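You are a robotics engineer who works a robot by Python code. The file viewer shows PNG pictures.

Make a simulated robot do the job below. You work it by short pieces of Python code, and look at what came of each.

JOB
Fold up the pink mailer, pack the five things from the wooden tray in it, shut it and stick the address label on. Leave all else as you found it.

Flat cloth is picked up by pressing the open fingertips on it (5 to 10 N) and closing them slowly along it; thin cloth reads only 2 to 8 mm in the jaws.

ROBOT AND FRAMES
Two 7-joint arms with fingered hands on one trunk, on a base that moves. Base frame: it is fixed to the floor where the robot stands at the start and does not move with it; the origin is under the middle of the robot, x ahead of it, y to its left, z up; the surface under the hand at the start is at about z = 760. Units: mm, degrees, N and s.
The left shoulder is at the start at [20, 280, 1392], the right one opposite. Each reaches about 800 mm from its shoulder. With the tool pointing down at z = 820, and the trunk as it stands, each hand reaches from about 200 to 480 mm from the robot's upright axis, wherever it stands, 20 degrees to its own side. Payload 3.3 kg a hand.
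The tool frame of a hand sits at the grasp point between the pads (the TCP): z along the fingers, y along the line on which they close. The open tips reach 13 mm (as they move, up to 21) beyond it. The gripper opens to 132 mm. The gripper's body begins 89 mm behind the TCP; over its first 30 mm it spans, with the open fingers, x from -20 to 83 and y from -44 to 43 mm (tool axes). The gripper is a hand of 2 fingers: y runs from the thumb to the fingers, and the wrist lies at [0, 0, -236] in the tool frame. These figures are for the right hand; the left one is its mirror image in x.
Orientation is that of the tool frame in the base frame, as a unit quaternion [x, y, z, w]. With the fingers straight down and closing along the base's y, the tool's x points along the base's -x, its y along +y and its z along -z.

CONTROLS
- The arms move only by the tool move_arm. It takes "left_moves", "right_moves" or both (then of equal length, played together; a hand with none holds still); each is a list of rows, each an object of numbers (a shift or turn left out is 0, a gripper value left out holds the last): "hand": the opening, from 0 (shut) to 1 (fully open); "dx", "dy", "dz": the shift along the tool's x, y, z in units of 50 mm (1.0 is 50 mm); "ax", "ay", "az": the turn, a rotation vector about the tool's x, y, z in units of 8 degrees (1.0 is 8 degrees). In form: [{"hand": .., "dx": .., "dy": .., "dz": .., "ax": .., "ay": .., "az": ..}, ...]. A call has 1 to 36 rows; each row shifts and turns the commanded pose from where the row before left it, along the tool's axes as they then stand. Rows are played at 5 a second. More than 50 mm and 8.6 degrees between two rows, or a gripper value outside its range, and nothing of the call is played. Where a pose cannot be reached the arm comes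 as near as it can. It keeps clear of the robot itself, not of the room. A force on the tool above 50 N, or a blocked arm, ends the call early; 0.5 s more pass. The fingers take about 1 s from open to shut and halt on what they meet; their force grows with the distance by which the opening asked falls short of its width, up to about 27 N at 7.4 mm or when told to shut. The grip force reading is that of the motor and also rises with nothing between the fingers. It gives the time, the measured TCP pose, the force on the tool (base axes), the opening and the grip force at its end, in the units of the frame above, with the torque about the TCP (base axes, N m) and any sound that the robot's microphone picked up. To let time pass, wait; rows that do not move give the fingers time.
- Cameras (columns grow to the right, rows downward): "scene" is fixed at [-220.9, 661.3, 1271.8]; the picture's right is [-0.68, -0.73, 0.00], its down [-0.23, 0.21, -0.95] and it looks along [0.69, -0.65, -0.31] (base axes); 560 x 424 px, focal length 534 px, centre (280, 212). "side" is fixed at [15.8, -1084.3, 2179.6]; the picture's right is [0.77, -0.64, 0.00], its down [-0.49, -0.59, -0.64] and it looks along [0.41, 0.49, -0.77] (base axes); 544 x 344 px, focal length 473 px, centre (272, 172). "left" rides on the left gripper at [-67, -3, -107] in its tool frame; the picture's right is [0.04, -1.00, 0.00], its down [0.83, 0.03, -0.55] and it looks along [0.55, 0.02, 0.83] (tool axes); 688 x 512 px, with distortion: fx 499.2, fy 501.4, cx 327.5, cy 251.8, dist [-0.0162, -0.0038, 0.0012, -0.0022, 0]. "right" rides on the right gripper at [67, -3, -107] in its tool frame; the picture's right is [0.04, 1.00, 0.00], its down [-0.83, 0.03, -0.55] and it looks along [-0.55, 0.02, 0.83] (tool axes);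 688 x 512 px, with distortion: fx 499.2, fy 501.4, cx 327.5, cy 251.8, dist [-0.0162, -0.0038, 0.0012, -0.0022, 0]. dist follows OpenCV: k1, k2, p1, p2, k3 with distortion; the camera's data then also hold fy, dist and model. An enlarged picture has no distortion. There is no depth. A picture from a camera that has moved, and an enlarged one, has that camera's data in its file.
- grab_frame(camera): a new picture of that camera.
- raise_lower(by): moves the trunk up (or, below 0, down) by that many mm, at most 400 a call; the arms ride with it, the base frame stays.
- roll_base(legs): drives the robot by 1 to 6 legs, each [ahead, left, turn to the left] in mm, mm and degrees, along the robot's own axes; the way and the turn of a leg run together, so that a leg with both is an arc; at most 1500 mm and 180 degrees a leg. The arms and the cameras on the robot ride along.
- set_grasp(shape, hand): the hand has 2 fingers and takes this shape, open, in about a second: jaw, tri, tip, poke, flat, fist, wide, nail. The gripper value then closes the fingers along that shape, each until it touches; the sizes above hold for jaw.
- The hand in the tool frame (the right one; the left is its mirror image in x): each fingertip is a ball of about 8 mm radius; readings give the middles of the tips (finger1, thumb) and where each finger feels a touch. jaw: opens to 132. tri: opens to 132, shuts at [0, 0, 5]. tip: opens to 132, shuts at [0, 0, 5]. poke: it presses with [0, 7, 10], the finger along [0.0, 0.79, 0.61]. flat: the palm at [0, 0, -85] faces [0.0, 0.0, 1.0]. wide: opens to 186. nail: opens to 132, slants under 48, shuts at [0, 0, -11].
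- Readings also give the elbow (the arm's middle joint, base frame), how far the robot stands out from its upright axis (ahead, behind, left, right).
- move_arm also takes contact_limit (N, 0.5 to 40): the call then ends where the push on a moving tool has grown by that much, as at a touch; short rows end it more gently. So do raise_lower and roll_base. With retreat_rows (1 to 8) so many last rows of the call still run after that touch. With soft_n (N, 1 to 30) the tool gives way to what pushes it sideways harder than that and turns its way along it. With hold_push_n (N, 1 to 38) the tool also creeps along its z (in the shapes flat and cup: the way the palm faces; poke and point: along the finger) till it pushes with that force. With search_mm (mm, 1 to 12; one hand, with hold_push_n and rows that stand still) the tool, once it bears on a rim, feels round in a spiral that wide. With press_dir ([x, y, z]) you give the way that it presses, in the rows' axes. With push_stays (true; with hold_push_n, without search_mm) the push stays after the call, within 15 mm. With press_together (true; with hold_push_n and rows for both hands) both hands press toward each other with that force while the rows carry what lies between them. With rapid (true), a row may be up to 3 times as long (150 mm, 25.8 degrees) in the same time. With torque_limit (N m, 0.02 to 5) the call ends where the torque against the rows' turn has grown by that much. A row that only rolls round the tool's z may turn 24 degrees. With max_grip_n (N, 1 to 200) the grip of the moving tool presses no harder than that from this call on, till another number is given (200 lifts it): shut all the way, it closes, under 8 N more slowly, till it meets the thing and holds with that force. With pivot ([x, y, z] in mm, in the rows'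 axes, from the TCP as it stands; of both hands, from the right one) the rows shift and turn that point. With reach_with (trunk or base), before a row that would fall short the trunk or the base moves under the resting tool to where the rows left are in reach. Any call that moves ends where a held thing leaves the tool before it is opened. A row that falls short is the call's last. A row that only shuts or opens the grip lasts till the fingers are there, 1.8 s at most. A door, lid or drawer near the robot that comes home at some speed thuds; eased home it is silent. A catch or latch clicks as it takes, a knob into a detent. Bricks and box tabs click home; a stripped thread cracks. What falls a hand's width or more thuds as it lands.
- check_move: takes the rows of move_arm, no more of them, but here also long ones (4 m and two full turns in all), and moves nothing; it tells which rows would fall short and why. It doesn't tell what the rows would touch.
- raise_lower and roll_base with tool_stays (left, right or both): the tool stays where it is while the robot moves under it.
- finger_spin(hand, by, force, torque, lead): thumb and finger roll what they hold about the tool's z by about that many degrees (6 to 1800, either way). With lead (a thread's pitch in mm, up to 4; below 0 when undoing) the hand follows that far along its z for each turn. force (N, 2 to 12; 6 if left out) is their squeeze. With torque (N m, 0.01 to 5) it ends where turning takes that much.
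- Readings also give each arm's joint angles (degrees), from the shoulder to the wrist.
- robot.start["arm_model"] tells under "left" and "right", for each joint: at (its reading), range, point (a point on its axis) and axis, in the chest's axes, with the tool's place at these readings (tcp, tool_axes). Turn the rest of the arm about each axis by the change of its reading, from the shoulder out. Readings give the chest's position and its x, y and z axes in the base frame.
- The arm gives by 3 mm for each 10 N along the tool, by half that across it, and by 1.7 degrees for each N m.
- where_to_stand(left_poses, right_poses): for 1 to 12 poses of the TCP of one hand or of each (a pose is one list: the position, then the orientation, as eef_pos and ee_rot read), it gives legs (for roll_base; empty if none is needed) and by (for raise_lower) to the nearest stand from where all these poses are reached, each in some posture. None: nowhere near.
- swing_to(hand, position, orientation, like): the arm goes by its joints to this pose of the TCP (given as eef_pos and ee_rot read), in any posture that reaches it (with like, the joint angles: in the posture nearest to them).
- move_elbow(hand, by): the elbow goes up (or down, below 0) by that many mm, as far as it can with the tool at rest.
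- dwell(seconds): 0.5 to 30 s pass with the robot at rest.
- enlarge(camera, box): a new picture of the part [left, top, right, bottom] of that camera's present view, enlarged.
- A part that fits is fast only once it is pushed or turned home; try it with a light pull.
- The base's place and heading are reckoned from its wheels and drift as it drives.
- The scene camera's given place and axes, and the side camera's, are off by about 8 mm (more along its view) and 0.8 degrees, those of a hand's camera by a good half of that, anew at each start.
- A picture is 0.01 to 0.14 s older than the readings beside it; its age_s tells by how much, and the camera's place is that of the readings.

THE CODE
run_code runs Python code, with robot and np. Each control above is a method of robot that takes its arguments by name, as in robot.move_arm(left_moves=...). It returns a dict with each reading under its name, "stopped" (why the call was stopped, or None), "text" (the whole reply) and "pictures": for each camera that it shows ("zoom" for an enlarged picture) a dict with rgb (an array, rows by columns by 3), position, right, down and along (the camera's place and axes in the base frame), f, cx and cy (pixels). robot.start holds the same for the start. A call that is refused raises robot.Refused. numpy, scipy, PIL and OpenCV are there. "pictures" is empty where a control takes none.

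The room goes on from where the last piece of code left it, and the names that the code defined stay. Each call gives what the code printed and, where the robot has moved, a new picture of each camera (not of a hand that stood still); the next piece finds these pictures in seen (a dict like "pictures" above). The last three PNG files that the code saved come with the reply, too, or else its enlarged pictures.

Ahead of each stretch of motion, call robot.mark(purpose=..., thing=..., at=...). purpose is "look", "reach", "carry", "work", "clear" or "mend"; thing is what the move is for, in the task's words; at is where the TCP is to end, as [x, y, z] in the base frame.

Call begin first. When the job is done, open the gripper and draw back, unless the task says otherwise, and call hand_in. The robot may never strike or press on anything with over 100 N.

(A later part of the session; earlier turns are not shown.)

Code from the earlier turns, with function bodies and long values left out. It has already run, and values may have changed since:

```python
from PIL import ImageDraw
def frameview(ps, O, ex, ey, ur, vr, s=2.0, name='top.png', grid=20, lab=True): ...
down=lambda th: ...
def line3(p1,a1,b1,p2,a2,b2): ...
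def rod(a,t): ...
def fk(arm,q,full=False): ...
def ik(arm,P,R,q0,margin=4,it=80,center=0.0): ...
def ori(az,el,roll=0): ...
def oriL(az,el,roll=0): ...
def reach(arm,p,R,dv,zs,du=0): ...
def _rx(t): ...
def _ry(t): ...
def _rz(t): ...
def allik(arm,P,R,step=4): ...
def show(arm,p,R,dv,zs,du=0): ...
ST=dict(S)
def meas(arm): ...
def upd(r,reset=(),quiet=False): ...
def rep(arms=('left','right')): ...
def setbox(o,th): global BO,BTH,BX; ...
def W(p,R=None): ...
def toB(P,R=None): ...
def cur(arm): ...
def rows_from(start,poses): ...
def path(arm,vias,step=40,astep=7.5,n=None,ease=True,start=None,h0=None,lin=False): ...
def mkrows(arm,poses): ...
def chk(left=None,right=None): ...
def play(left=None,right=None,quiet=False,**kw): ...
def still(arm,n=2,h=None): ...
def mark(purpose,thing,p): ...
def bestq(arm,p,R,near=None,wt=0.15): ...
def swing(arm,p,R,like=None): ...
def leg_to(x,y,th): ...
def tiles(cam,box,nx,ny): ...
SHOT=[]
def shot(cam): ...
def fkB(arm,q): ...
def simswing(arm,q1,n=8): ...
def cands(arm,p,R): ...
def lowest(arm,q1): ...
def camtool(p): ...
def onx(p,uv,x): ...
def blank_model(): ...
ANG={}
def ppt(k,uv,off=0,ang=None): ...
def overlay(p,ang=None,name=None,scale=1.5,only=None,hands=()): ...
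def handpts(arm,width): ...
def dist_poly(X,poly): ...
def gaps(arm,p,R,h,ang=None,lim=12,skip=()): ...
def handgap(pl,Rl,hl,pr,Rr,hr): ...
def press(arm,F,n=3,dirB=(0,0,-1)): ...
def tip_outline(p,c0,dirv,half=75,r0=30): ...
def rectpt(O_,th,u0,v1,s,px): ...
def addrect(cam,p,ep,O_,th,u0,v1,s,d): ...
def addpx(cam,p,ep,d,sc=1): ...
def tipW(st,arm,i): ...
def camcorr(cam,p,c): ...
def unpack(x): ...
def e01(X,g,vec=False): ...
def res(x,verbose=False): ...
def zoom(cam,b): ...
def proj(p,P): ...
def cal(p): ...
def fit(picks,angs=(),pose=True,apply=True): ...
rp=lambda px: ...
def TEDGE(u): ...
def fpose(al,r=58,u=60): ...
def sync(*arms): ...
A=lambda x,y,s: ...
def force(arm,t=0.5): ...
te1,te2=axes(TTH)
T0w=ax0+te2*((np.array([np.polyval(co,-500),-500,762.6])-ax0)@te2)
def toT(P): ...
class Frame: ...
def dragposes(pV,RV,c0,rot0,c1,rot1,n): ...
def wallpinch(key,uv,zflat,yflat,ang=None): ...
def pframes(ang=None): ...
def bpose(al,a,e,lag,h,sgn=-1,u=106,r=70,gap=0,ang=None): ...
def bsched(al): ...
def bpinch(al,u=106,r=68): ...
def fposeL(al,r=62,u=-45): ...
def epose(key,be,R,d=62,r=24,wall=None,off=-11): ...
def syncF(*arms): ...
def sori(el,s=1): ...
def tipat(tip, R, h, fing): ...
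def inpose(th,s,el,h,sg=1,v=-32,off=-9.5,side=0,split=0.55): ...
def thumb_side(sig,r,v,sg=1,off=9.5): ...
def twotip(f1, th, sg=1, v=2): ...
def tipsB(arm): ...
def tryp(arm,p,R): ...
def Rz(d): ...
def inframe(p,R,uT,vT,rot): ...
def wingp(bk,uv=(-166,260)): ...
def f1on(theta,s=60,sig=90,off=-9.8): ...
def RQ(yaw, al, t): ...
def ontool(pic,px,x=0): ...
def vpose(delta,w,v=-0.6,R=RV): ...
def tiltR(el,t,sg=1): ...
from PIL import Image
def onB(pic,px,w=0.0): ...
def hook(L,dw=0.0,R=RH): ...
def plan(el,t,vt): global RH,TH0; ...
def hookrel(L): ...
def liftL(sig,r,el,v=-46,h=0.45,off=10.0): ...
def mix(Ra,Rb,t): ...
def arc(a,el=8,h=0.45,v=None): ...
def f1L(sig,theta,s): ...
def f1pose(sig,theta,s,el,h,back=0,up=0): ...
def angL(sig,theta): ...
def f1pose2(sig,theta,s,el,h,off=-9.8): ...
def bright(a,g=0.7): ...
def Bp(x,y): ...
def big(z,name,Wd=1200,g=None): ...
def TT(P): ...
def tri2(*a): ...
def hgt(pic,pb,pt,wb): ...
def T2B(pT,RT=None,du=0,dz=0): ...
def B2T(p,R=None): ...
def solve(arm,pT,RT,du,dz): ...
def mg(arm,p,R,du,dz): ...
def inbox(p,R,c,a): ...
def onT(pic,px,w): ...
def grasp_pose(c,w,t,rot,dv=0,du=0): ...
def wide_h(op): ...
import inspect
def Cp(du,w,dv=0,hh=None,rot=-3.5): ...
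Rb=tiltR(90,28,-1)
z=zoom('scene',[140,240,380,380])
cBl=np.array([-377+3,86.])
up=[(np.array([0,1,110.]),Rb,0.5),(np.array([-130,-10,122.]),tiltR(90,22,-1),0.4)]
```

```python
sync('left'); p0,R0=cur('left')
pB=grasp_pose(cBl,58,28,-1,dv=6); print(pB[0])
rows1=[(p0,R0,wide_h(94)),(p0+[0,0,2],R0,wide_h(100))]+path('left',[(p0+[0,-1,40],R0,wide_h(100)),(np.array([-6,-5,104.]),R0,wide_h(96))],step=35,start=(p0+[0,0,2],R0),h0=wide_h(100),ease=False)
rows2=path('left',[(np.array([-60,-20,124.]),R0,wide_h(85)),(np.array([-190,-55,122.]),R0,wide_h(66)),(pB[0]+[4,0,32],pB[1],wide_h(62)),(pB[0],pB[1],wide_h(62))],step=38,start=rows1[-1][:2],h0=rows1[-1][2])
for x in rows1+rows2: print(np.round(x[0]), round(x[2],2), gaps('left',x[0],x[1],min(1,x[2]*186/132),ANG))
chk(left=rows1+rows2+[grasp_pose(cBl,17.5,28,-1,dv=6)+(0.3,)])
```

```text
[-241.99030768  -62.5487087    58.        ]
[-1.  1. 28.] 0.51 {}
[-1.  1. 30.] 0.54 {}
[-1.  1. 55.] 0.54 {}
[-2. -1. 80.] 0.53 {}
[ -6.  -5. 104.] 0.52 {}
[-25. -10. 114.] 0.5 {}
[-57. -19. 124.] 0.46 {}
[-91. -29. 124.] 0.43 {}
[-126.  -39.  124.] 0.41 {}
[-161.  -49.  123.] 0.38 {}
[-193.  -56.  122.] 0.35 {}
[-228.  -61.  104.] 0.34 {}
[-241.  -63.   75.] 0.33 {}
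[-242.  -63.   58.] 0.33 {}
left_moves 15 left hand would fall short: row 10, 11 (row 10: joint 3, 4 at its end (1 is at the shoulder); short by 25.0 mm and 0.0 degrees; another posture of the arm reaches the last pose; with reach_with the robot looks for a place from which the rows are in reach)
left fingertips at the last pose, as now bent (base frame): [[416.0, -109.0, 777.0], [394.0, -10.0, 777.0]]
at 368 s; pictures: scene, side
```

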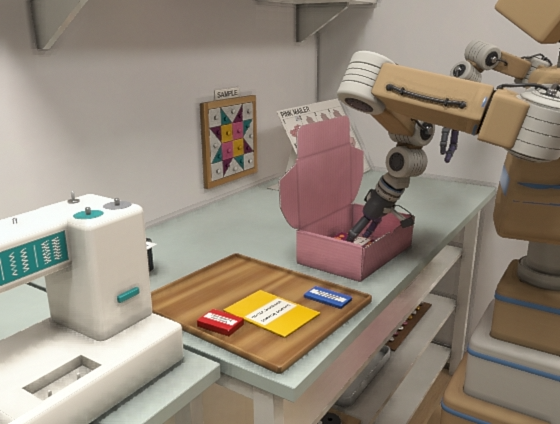

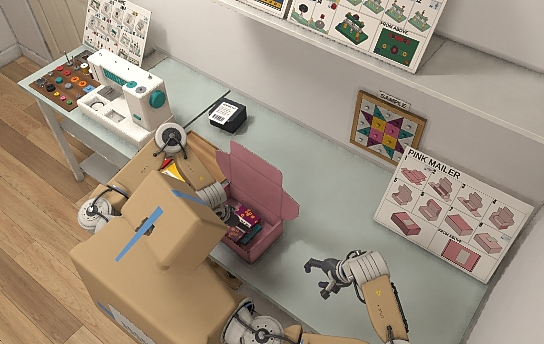

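```python
tb=26
pB=grasp_pose(cBl,58,tb,-1,dv=6)
rows2=path('left',[(np.array([-60,-12,120.]),tiltR(90,23,-1),wide_h(85)),(np.array([-185,-30,116.]),tiltR(90,19,-1),wide_h(66)),(pB[0]+[4,8,30],mix(tiltR(90,19,-1),pB[1],0.6),wide_h(62)),(pB[0],pB[1],wide_h(62))],step=38,start=rows1[-1][:2],h0=rows1[-1][2])
for x in rows1+rows2: print(np.round(x[0]), round(x[2],2), gaps('left',x[0],x[1],min(1,x[2]*186/132),ANG))
chk(left=rows1+rows2+[grasp_pose(cBl,17.5,tb,-1,dv=6)+(0.3,)])
```

```text
[-1.  1. 28.] 0.51 {}
[-1.  1. 30.] 0.54 {}
[-1.  1. 55.] 0.54 {}
[-2. -1. 80.] 0.53 {}
[ -6.  -5. 104.] 0.52 {}
[-26.  -7. 112.] 0.49 {}
[-59. -12. 120.] 0.46 {}
[-93. -16. 120.] 0.43 {}
[-129.  -20.  119.] 0.4 {}
[-163.  -25.  117.] 0.37 {}
[-196.  -33.  114.] 0.35 {}
[-229.  -47.   99.] 0.34 {}
[-241.  -59.   75.] 0.33 {}
[-242.  -63.   58.] 0.33 {}
left_moves 15 every row is in reach
left fingertips at the last pose, as now bent (base frame): [[416.0, -109.0, 776.0], [394.0, -10.0, 777.0]]
at 368 s; pictures: scene, side
```

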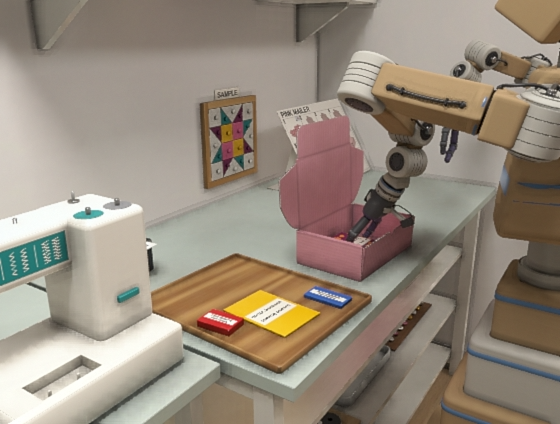

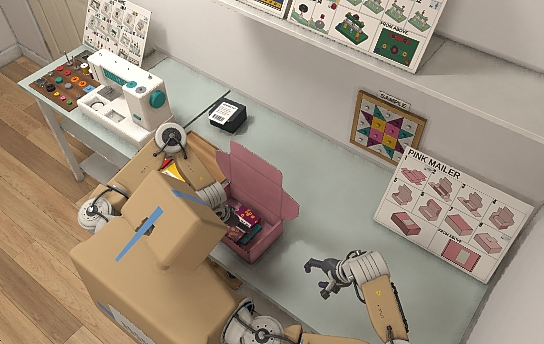

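```python
mark('clear','floral cotton',rows1[-1][0])
r=play(left=rows1); rep(['left'])
plC=shot('left')
if not r['stopped']:
    mark('reach','bias binding',pB[0])
    r=play(left=rows2); rep(['left'])
    pl=shot('left'); print(ST['left_fingertips'])
    frameview([cal(pl)],T0w+[0,0,12],te1,te2,(-470,-300),(20,170),5,'a.png',10)
    big(plC,'b.png',700)
```

```text
left joints allow a turn about the tool's z of: [280.0, -60.0]
left t 370.6 box [ -5.6  -5.8 104.1] cmd-meas [-0.4  0.8 -0.1] ang 0.1 F [0.3 0.6 0.1] w 94.2 g 0.1 q [ 119    9 -114  127  -70  -16  112]
left joints allow a turn about the tool's z of: [230.0, -110.0]
left t 373.7 box [-240.9  -63.6   60.3] cmd-meas [-1.1  1.1 -2.3] ang 0.3 F [-0.3 -0.   0.3] w 61.0 g 0.0 q [ 119   70 -126  140  -64  -27   61]
[[-0.6, 37.7, 4.5], [0.0, -38.7, 4.4]]
at 374 s; pictures: scene, left, side, a.png, b.png
```

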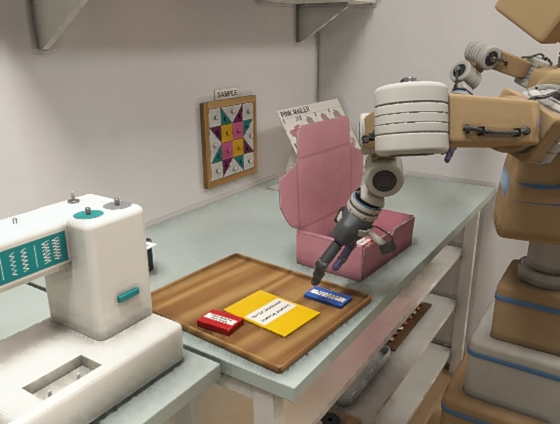

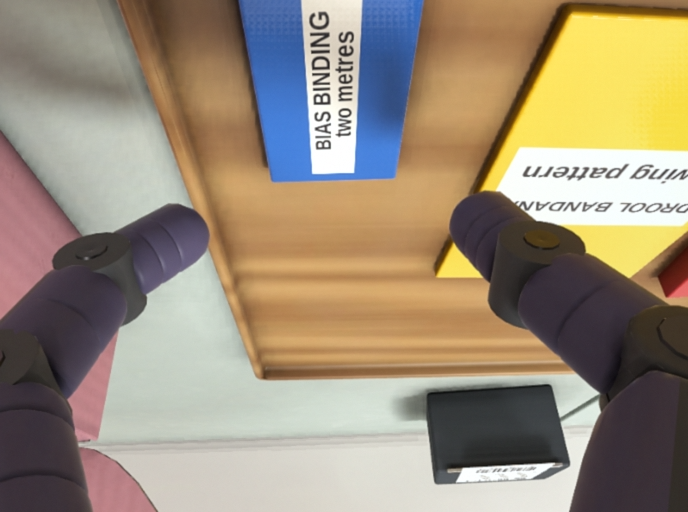

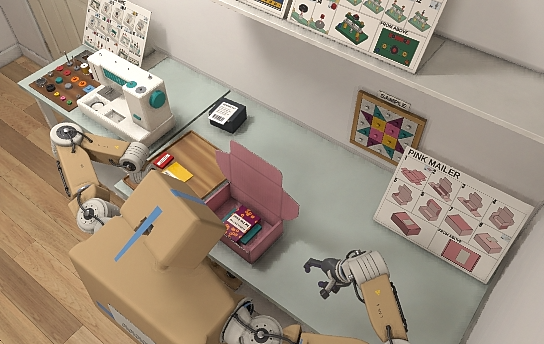

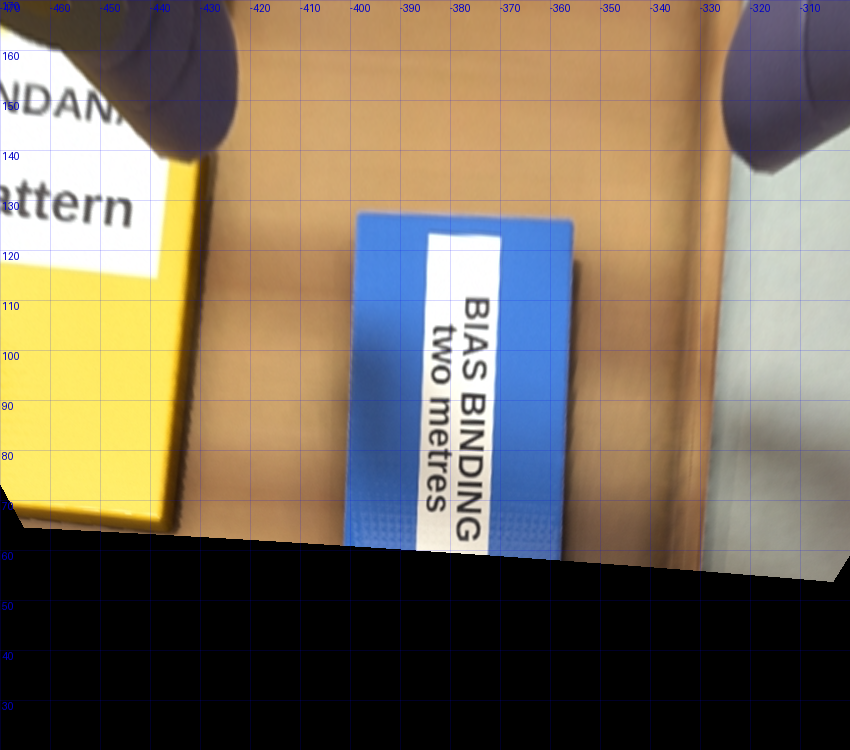

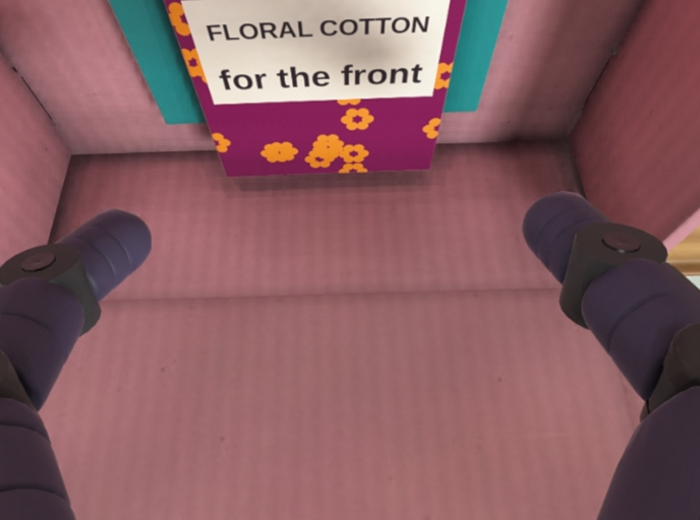

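```python
cBl=np.array([-375.8,84.3])
def Bp(w,op,du=0): return grasp_pose(cBl,w,tb,-2.2,dv=6,du=du)+(wide_h(op),)
mark('reach','bias binding',Bp(17,53)[0])
r=play(left=[Bp(42,56,-1.5),Bp(27,53,-1.5),Bp(21,53,-1.5)]); rep(['left'])
r=play(left=[Bp(18,53,-1.5),Bp(15,53,-1.5)],contact_limit=2.5); rep(['left']); print(ST['left_touch'],[B2T(t) for t in tipsB('left')])
```

```text
left joints allow a turn about the tool's z of: [220.0, -120.0]
left t 374.7 box [-244.2  -65.    21.5] cmd-meas [-0.9  0.7 -0.5] ang 0.3 F [ 0.7 -0.2  0.2] w 51.3 g 0.1 q [ 107   72 -124  135  -56  -33   50]
STOPPED: stopped in row 2 (left hand): the force on the tool changed by as much as was asked; the commanded pose now lies on the row's line, as far along as the tool got
left joints allow a turn about the tool's z of: [220.0, -120.0]|stopped in row 2 (left hand): the force on the tool changed by as much as was asked; the commanded pose now lies on the row's line, as far along as the tool got
left t 375.8 box [-242.1  -65.    19.6] cmd-meas [0. 0. 0.] ang 0.0 F [-0.7  0.4  1.1] w 51.9 g 0.0 q [ 103   73 -121  135  -56  -34   50]
[[-5.1, 34.4, 14.5], None] [array([-340.25296114,   90.14584495,   14.9       ]), array([-409.01830867,   92.41012815,   15.5       ])]
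at 376 s; pictures: scene, left, side
```

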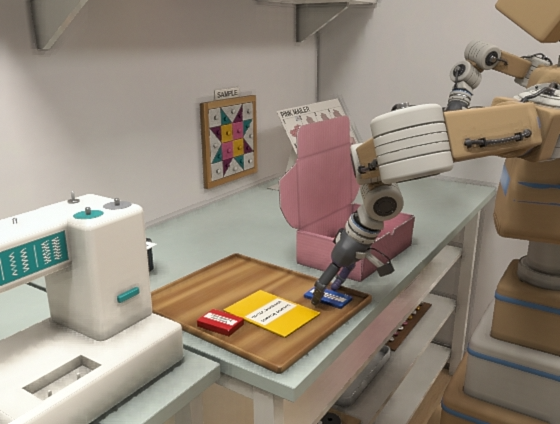

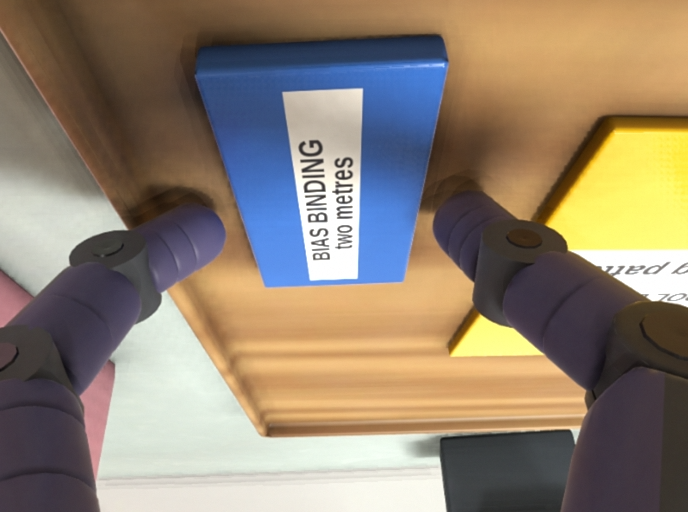

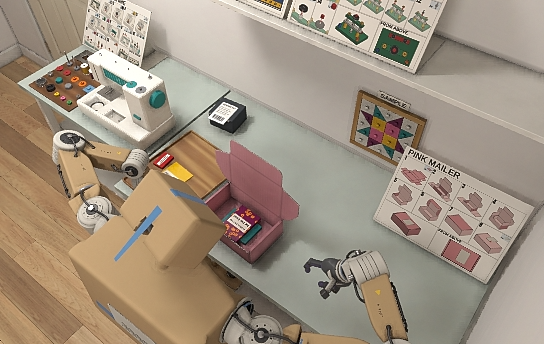

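```python
pr=shot('right'); pl=shot('left'); big(pr,'a.png',900,g=0.7); big(pl,'b.png',900,g=0.7)
z=zoom('scene',[300,255,360,315]); big(z,'c.png',900,g=0.7)
print(ST['left_fingertips'],ST['right_fingertips'])
```

```text
[[-0.4, 33.8, 4.9], [-0.4, -35.0, 4.5]] [[-0.6, 28.1, 5.0], [0.3, -29.0, 5.7]]
at 376 s; pictures: a.png, b.png, c.png
```

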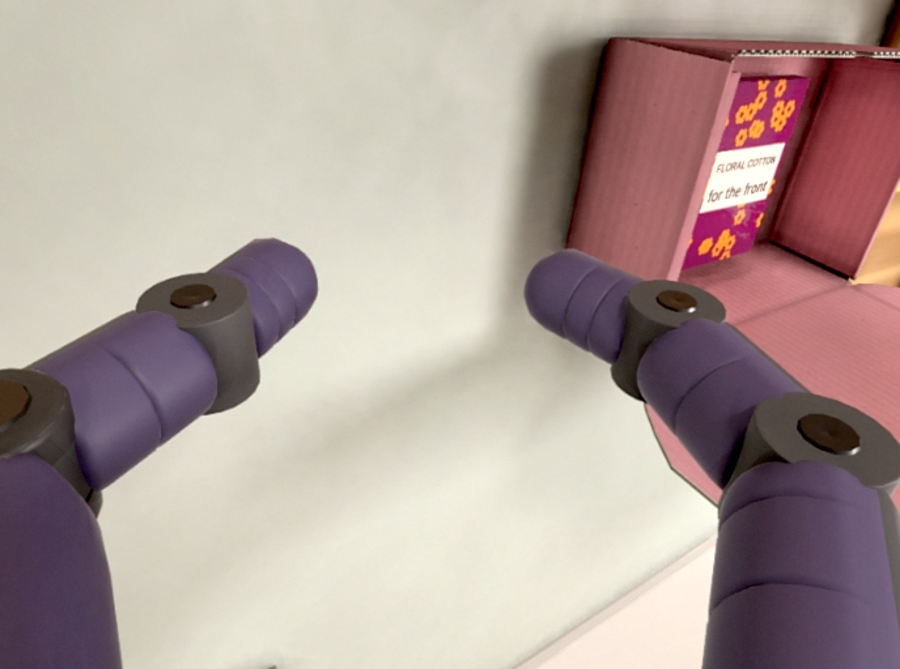

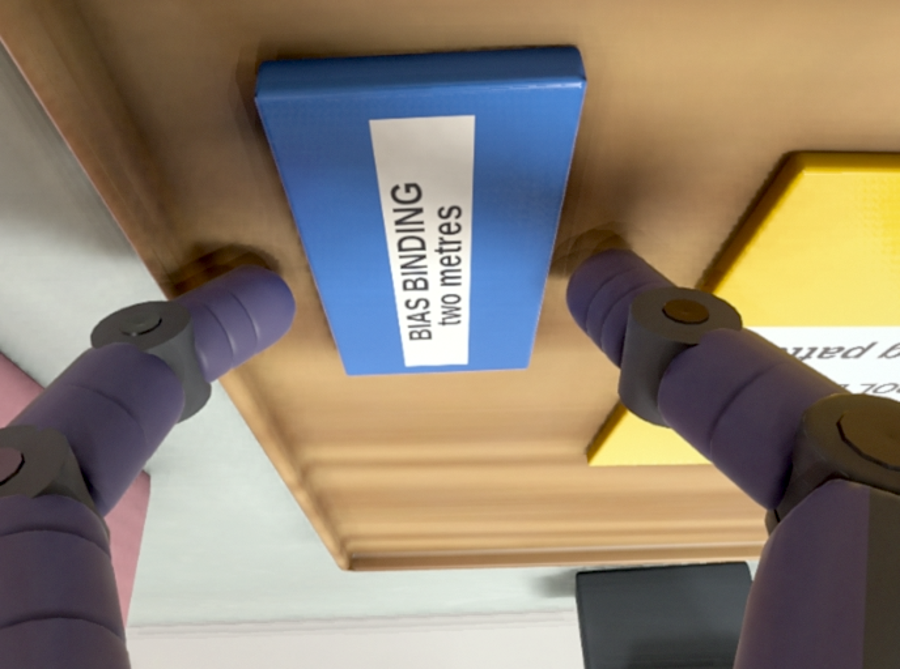

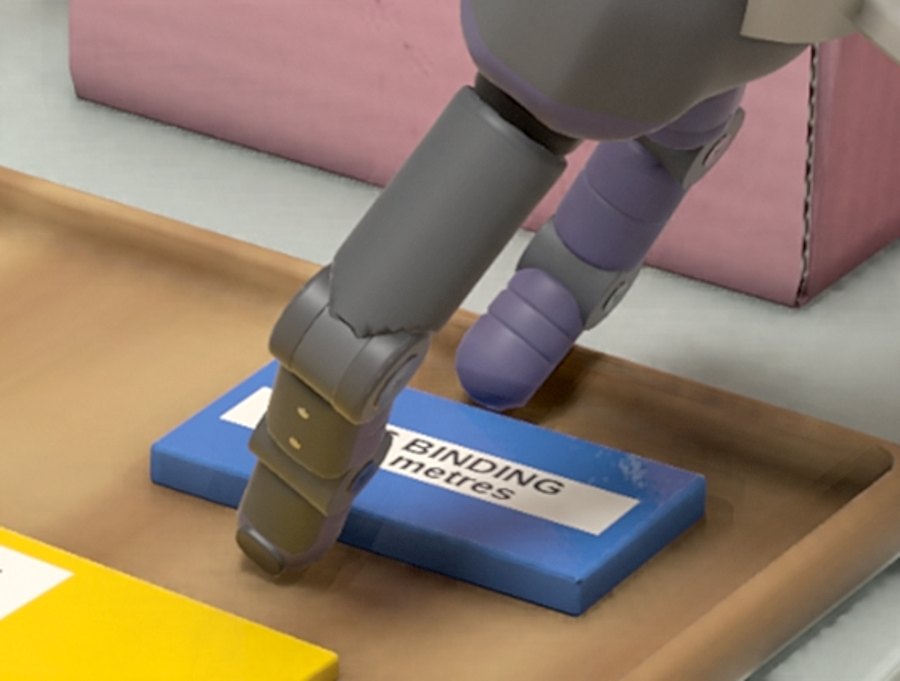

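```python
mark('reach','bias binding',Bp(18.4,43)[0])
r=play(left=[Bp(18.6,47,-0.3),Bp(18.4,41,0)]+[Bp(18.4,28,0)]*3,max_grip_n=10); rep(['left']); print(ST['left_touch'],ST['left_fingertips'],[B2T(t) for t in tipsB('left')])
```

```text
left joints allow a turn about the tool's z of: [220.0, -120.0]
left t 377.2 box [-245.1  -63.3   18.4] cmd-meas [ 1.5 -1.   0. ] ang 0.4 F [-0.4 -0.2  3.5] w 41.6 g 4.9 q [ 103   74 -121  134  -55  -33   48]
[[-1.5, 22.6, 6.2], [-0.4, -22.5, 6.5]] [[0.1, 26.6, 4.1], [0.0, -29.2, 4.7]] [array([-350.37335948,   92.26894115,   14.9       ]), array([-406.12916154,   94.49167297,   14.        ])]
at 377 s; pictures: scene, left, side
```

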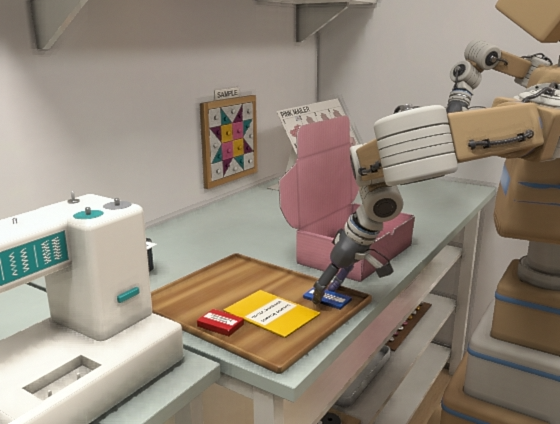

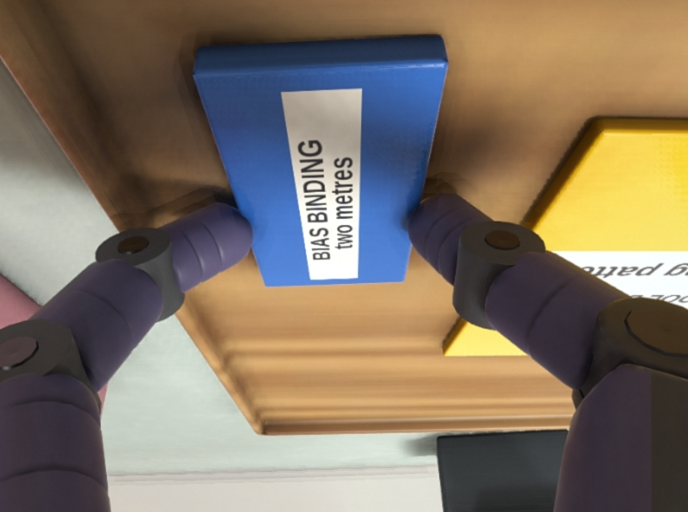

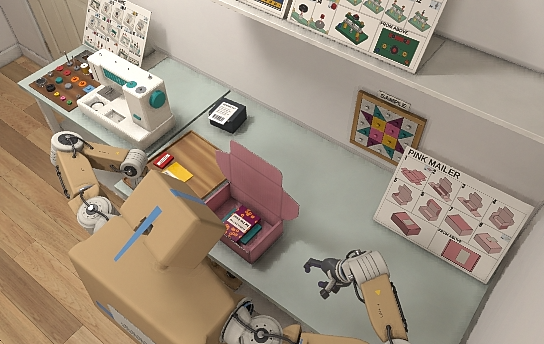

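```python
hb=wide_h(28)
def Lp(dv,w,t=None,du=0,hh=None,rot=-4.2): return grasp_pose([-472.0,222.0],w,tb if t is None else t,rot,dv=dv,du=du)+(hb if hh is None else hh,)
p0,R0=cur('left')
rows=[(p0+[0,0,2],R0,hb),(p0+[0,0,8],R0,hb)]+path('left',[(p0+[-4,25,17],R0,hb),Lp(20,34,du=50),Lp(54,29,du=6),Lp(57,22)],step=28,start=(p0+[0,0,8],R0),h0=hb)
mark('carry','bias binding',rows[-1][0])
r=play(left=rows); rep(['left']); print(ST['left_touch'],ST['left_fingertips'],[B2T(t) for t in tipsB('left')])
pl=shot('left'); frameview([cal(pl)],T0w+[0,0,7],te1,te2,(-560,-400),(190,330),5,'a.png',10)
z=zoom('scene',[200,240,300,320]); big(z,'c.png',900,g=0.8)
```

```text
STOPPED: stopped in row 4 (left hand): the held thing left the tool; the commanded pose is now the measured one
left joints allow a turn about the tool's z of: [220.0, -120.0]|stopped in row 4 (left hand): the held thing left the tool; the commanded pose is now the measured one
left t 378.4 box [-246.7  -57.3   29.9] cmd-meas [0. 0. 0.] ang 0.0 F [ 0.6 -0.8  0.2] w 22.4 g 8.6 q [ 107   74 -122  134  -57  -31   49]
[[-1.5, 22.6, 6.2], [-0.4, -22.5, 6.5]] [[0.6, 12.7, 3.2], [0.6, -16.7, 2.8]] [array([-365.61017925,   98.90892032,   27.4       ]), array([-394.99718638,   99.83293959,   27.6       ])]
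at 378 s; pictures: scene, left, side, a.png, c.png
```

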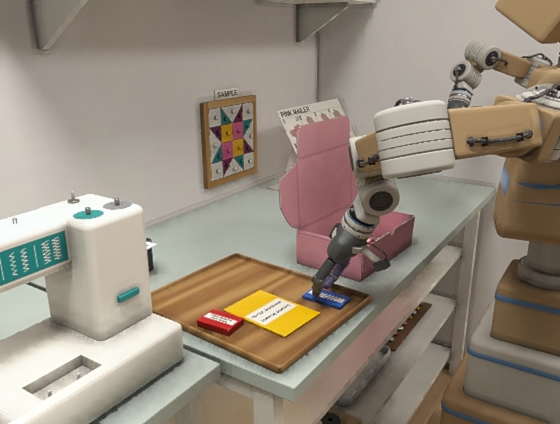

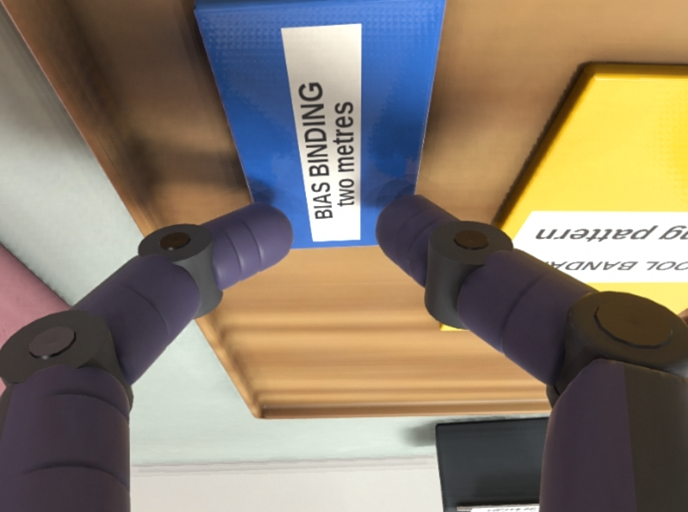

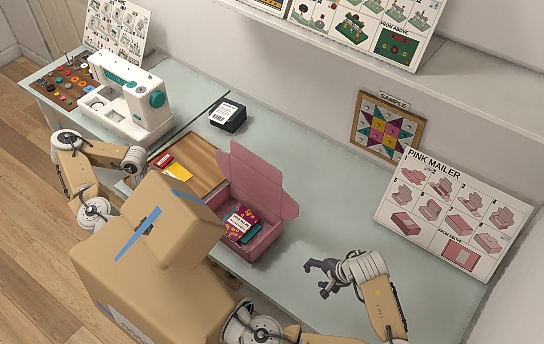

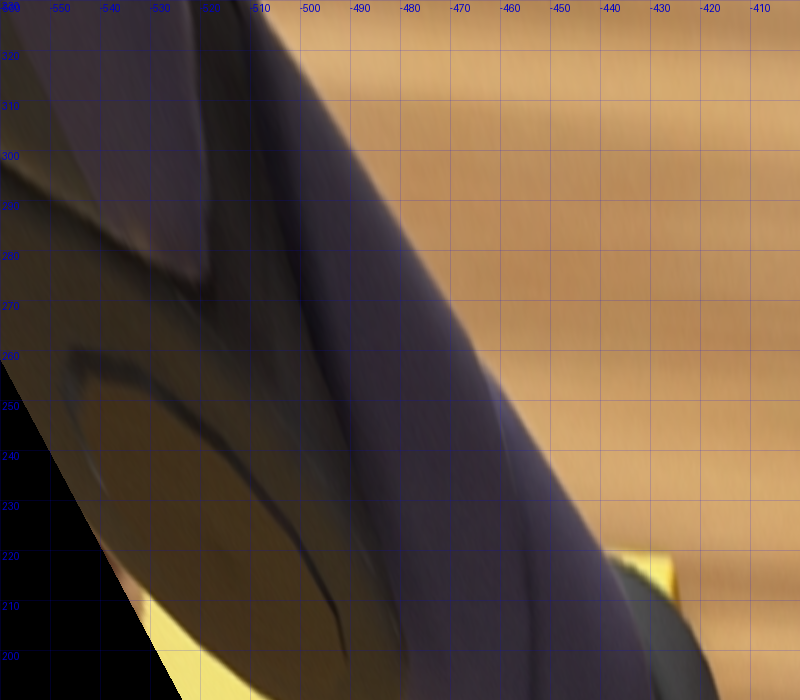

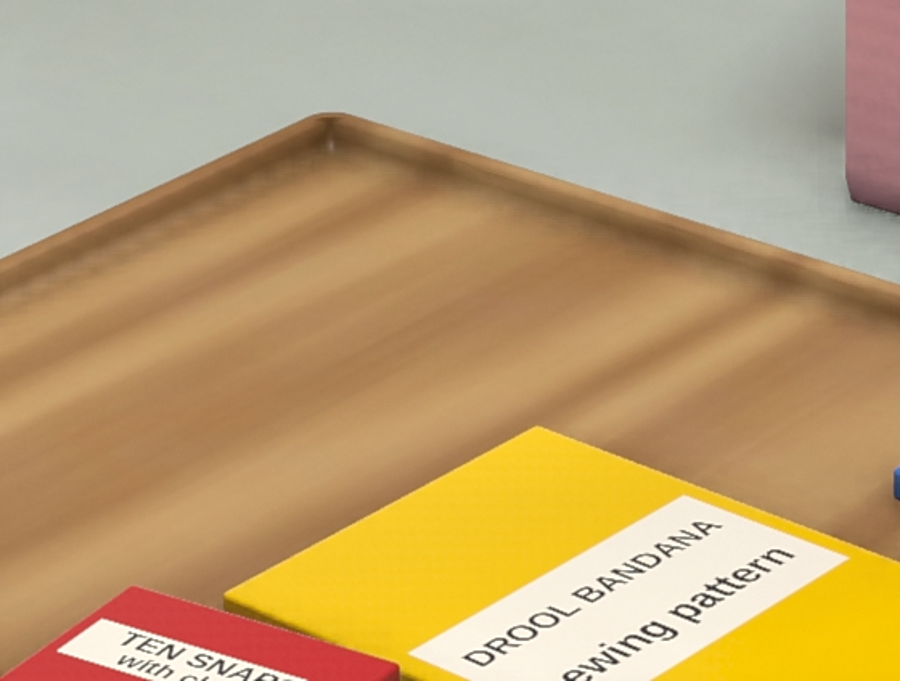

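```python
L=[p for p in SHOT if p['cam']=='left'][-3:]
for p in L: print(p['t'], toB(p['tcp'][0]))
def crop(p,b,s,name,g=0.8):
    a=bright(p['rgb'],g)[b[1]:b[3],b[0]:b[2]]
    im=Image.fromarray(a).resize((a.shape[1]*s,a.shape[0]*s),Image.BICUBIC); d=ImageDraw.Draw(im,'RGBA')
    for x in range((b[0]+9)//10*10,b[2],10): d.line([((x-b[0])*s,0),((x-b[0])*s,im.height)],fill=(255,255,255,40)); 
    for x in range((b[0]+19)//20*20,b[2],20): d.text(((x-b[0])*s,0),str(x),fill=(255,255,0))
    for y in range((b[1]+9)//10*10,b[3],10): d.line([(0,(y-b[1])*s),(im.width,(y-b[1])*s)],fill=(255,255,255,40)); d.text((0,(y-b[1])*s),str(y),fill=(255,255,0))
    im.save(name)
crop(L[1],[180,20,470,110],4,'a.png'); crop(L[1],[240,260,430,300],6,'b.png'); crop(L[0],[250,160,420,200],6,'c.png')
```

```text
373.7 [-240.89433152  -63.64153006   60.3       ]
375.8 [-242.08588119  -65.03802903   19.6       ]
378.4 [-246.68179652  -57.30708069   29.9       ]
at 378 s; pictures: a.png, b.png, c.png
```

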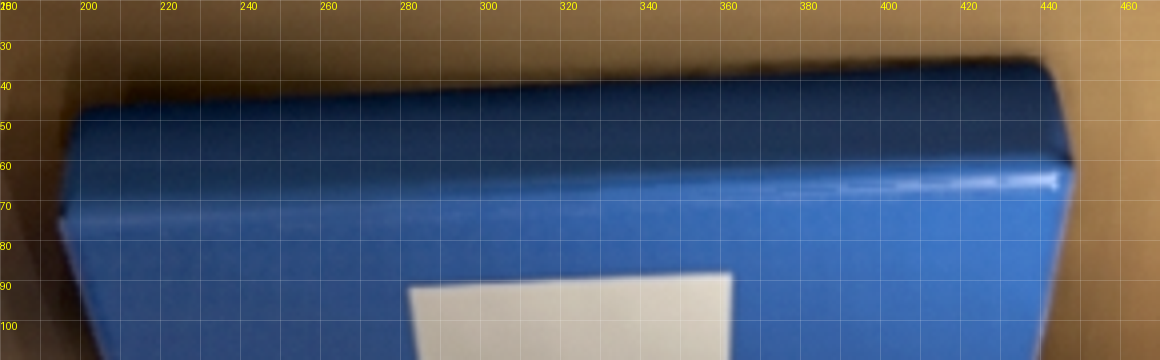

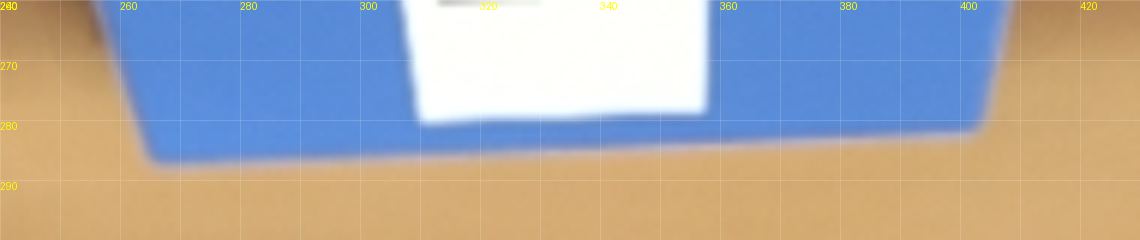

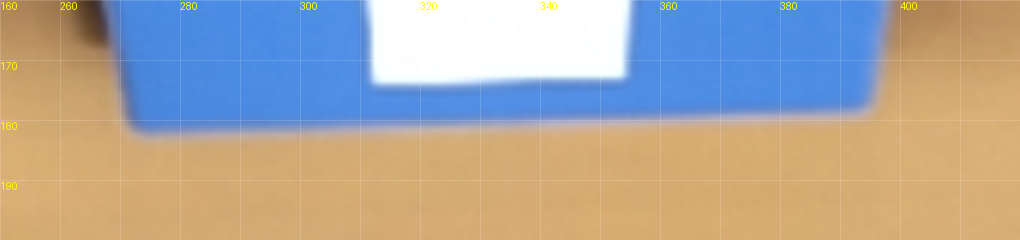

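```python
A0,A1=cal(L[0]) if False else None,None
# cal uses current pose only to guess the camera; 'cam' is stored so it is fine
a,b=cal(L[0]),cal(L[1])
for pa,pb in (((271.5,182.3),(264.5,287.5)),((395,178.5),(403.3,282.2)),((312,174),(309.7,280.5)),((354.5,173),(357.7,278.7))):
    res=tri2((a,pa),(b,pb)); print(res if not isinstance(res,tuple) else (TT(res[0]),res[1:]))
for w in (10.5,11,11.5,12):
    tl,tr=onT(L[1],(194.5,74),w),onT(L[1],(448,60),w); bl,br=onT(L[1],(264.5,287.5),w),onT(L[1],(403.3,282.2),w)
    print(w,tl,tr,np.linalg.norm(tl-tr),np.linalg.norm(bl-br),np.linalg.norm(tl-bl))
    for wb in (3,4,5): print('   ',wb,onT(L[1],(199,46.5),wb),onT(L[1],(441,34.5),wb))
```

```text
(array([-355.3,  125.6,   12.3]), ([0.0, 0.0],))
(array([-398.5,  127.3,   12.2]), ([0.0, 0.0],))
(array([-369.8,  121.9,   12.6]), ([0.0, 0.0],))
(array([-384.4,  122.9,   12.4]), ([0.0, 0.0],))
10.5 [-357.8   44.9   10.5] [-401.8   45.9   10.5] 44.01136216933077 44.32538775916124 84.3645660215235
    3 [-357.8   45.     3. ] [-401.7   46.4    3. ]
    4 [-358.1   44.3    4. ] [-401.5   45.7    4. ]
    5 [-358.4   43.5    5. ] [-401.3   44.9    5. ]
11 [-358.    44.5   11. ] [-401.7   45.5   11. ] 43.71144015014833 44.02556075736003 83.76502850235292
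    3 [-357.8   45.     3. ] [-401.7   46.4    3. ]
    4 [-358.1   44.3    4. ] [-401.5   45.7    4. ]
    5 [-358.4   43.5    5. ] [-401.3   44.9    5. ]
11.5 [-358.2   44.1   11.5] [-401.5   45.1   11.5] 43.31154580478514 43.62579512169379 83.16158969139538
    3 [-357.8   45.     3. ] [-401.7   46.4    3. ]
    4 [-358.1   44.3    4. ] [-401.5   45.7    4. ]
    5 [-358.4   43.5    5. ] [-401.3   44.9    5. ]
12 [-358.4   43.7   12. ] [-401.4   44.7   12. ] 43.01162633521314 43.32597373400858 82.5620372810652
    3 [-357.8   45.     3. ] [-401.7   46.4    3. ]
    4 [-358.1   44.3    4. ] [-401.5   45.7    4. ]
    5 [-358.4   43.5    5. ] [-401.3   44.9    5. ]
at 378 s; pictures: none, as the robot has not moved
```

```python
cR=np.array([-565.8,199.0]); tr_=28
def Rp(w,op,du=0,dv=4,rot=3.7): return grasp_pose(cR,w,tr_,rot,dv=dv,du=du)+(wide_h(op),)
sync('left'); p0,R0=cur('left')
rows=path('left',[(p0+[-25,16,14],R0,wide_h(36)),Rp(50,53,du=25,dv=-8),Rp(42,53)],step=38,h0=wide_h(22))
mark('reach','snaps',Rp(20,53)[0])
r=play(left=rows); rep(['left'])
pl=shot('left'); frameview([cal(pl)],T0w+[0,0,16.3],te1,te2,(-640,-490),(130,260),6,'a.png',10)
frameview([cal(pl)],T0w+[0,0,12.5],te1,te2,(-640,-490),(130,260),6,'b.png',10)
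frameview([cal(pl)],T0w+[0,0,7.6],te1,te2,(-640,-490),(130,260),6,'c.png',10)
print([B2T(t) for t in tipsB('left')])
```

```text
left joints allow a turn about the tool's z of: [190.0, -160.0]
left t 380.5 box [-437.    37.9   41. ] cmd-meas [-1.6  2.5  1. ] ang 0.2 F [0.1 0.2 0.2] w 52.8 g 0.1 q [ 105   75 -118   86  -47   -3   14]
[array([-530.33040203,  205.15739422,   35.9       ]), array([-599.60359727,  200.0364157 ,   37.        ])]
at 380 s; pictures: scene, left, side, a.png, b.png, c.png
```

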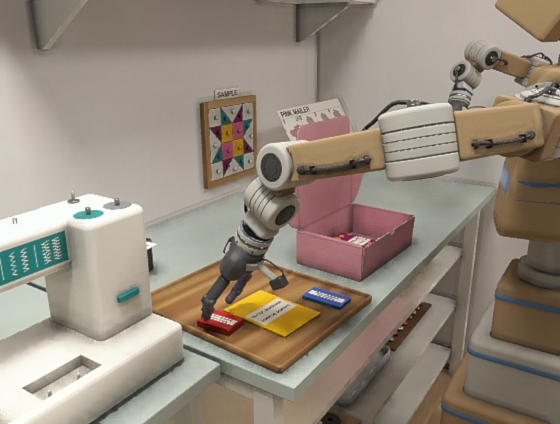

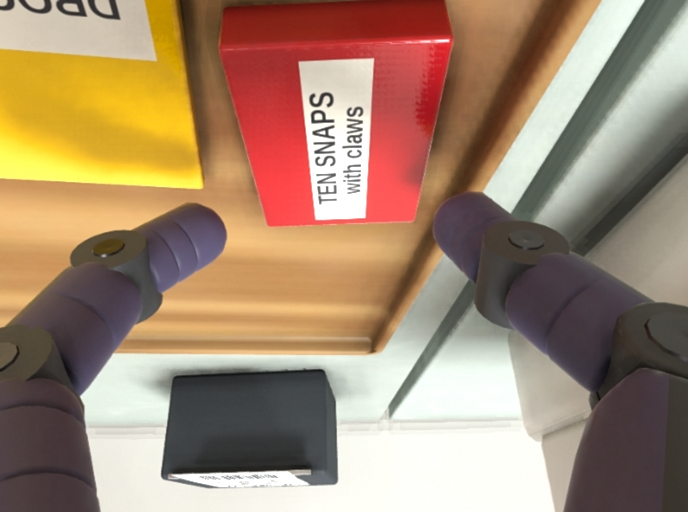

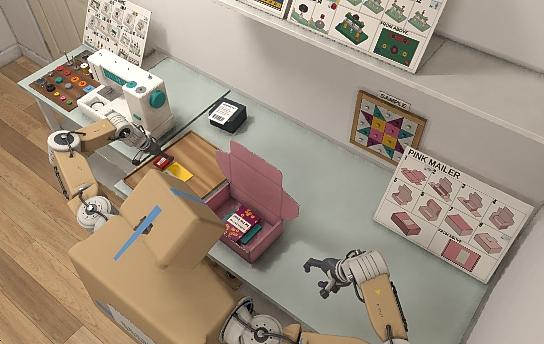

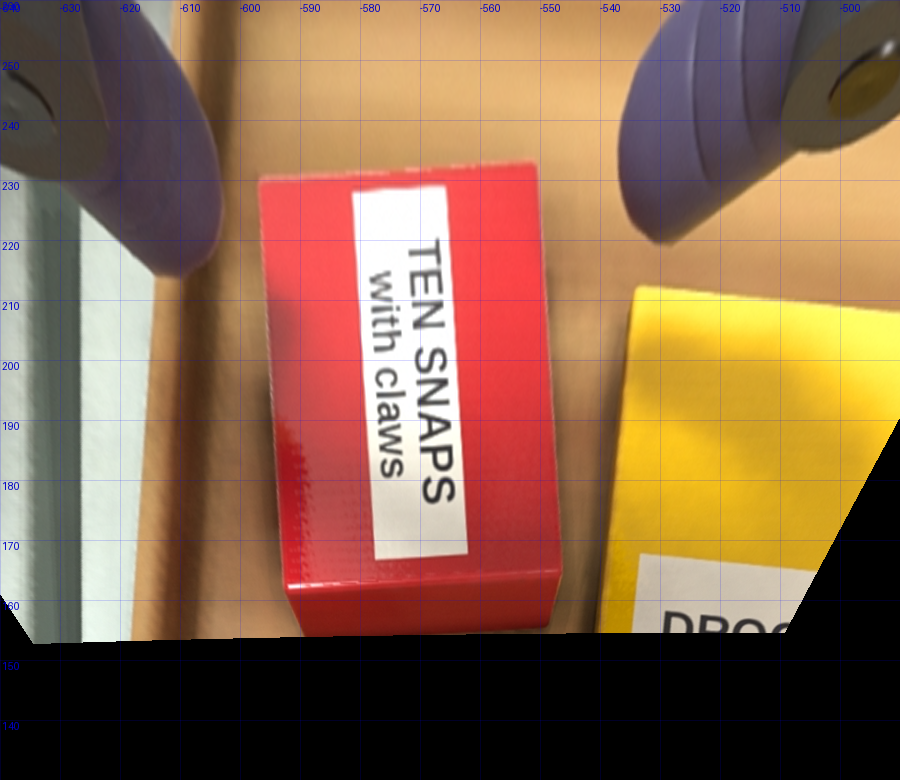

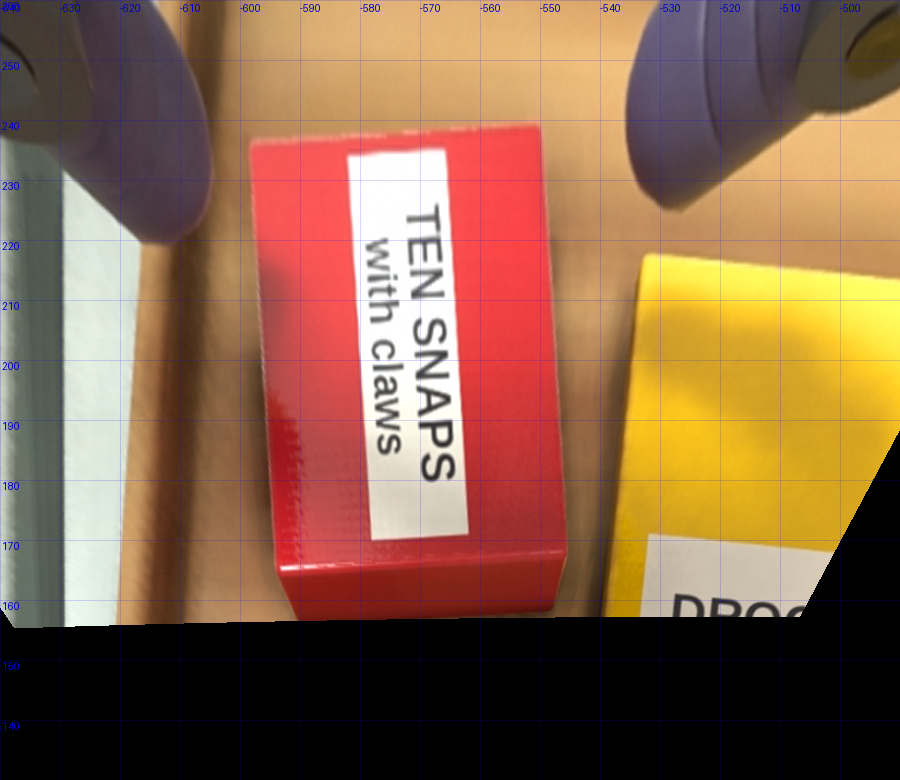

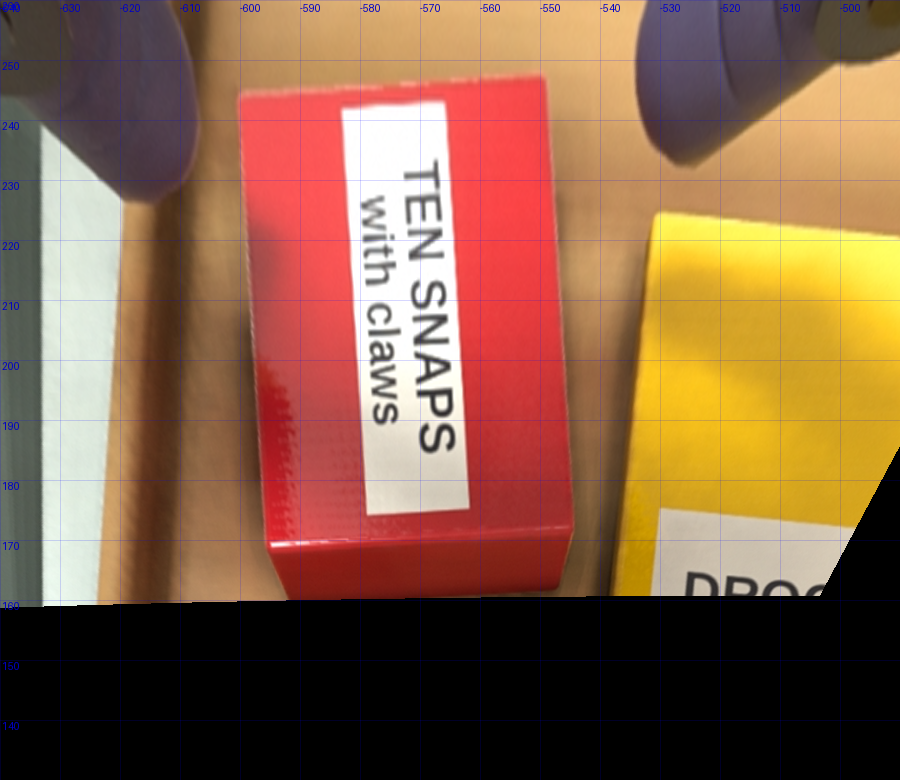

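```python
cR=np.array([-568.4,198.3])
mark('reach','snaps',Rp(20,51)[0])
r=play(left=[Rp(34,50.5,0.8,2,3.5),Rp(28,50.5,0.8,2,3.5),Rp(27,50.5,0.8,2,3.5)]); rep(['left']); print([B2T(t) for t in tipsB('left')])
r=play(left=[Rp(23,50.5,0.8,2,3.5),Rp(19.8,50.5,0.8,2,3.5)],contact_limit=2.5); rep(['left']); print(ST['left_touch'],[B2T(t) for t in tipsB('left')])
```

```text
left joints allow a turn about the tool's z of: [190.0, -160.0]
left t 381.3 box [-439.8   36.6   26. ] cmd-meas [-0.4  1.1  1. ] ang 0.2 F [0.3 0.4 0.1] w 50.7 g 0.1 q [ 103   75 -118   86  -44   -3   14]
[array([-534.51842249,  203.12996121,   21.7       ]), array([-601.75588906,  198.82495375,   21.7       ])]
left joints allow a turn about the tool's z of: [190.0, -160.0]
left t 382.0 box [-442.1   38.6   19.3] cmd-meas [ 1.9 -0.9  0.5] ang 0.2 F [-0.3  0.3  0.8] w 50.5 g 0.0 q [ 101   75 -119   85  -42   -2   13]
[[-5.5, 39.2, 9.3], None] [array([-536.63742932,  205.11988835,   15.1       ]), array([-603.87489589,  200.81488089,   14.9       ])]
at 382 s; pictures: scene, left, side
```

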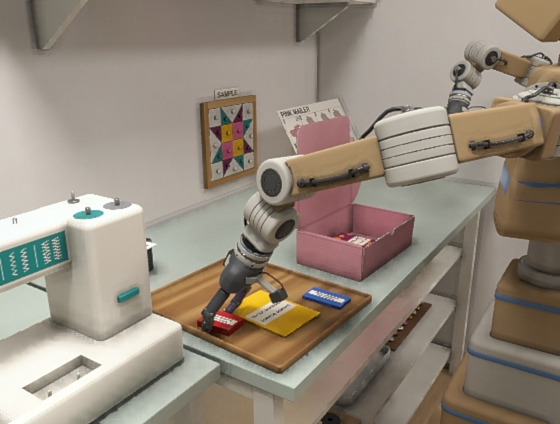

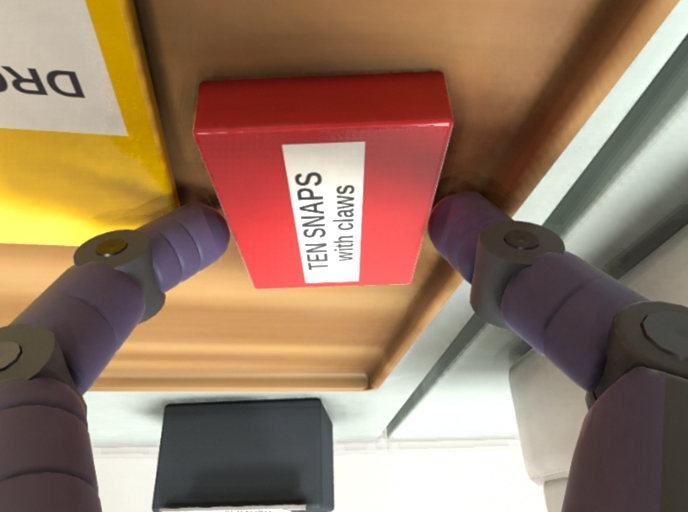

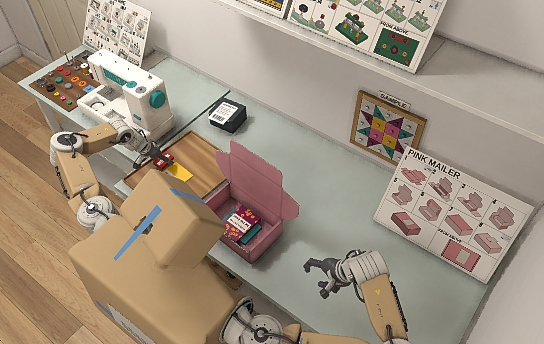

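```python
hb=wide_h(30)
r=play(left=[Rp(19.2,45,0,2,3.5)]+[Rp(19.2,30,0,2,3.5)]*4,max_grip_n=10); rep(['left']); print(ST['left_touch'],ST['left_fingertips'],[B2T(t) for t in tipsB('left')])
plR0=shot('left')
```

```text
left joints allow a turn about the tool's z of: [190.0, -160.0]
left t 383.4 box [-442.1   35.3   18.6] cmd-meas [1.1 2.3 0.6] ang 0.2 F [-1.   0.7  1.2] w 43.4 g 9.9 q [ 101   75 -119   85  -42   -3   13]
[[-0.1, 23.5, 5.0], [-0.3, -23.8, 4.8]] [[-0.1, 28.8, 5.3], [0.2, -30.5, 4.9]] [array([-541.15848936,  202.30563602,   13.9       ]), array([-600.3654273 ,  198.56685283,   14.4       ])]
at 383 s; pictures: scene, left, side
```

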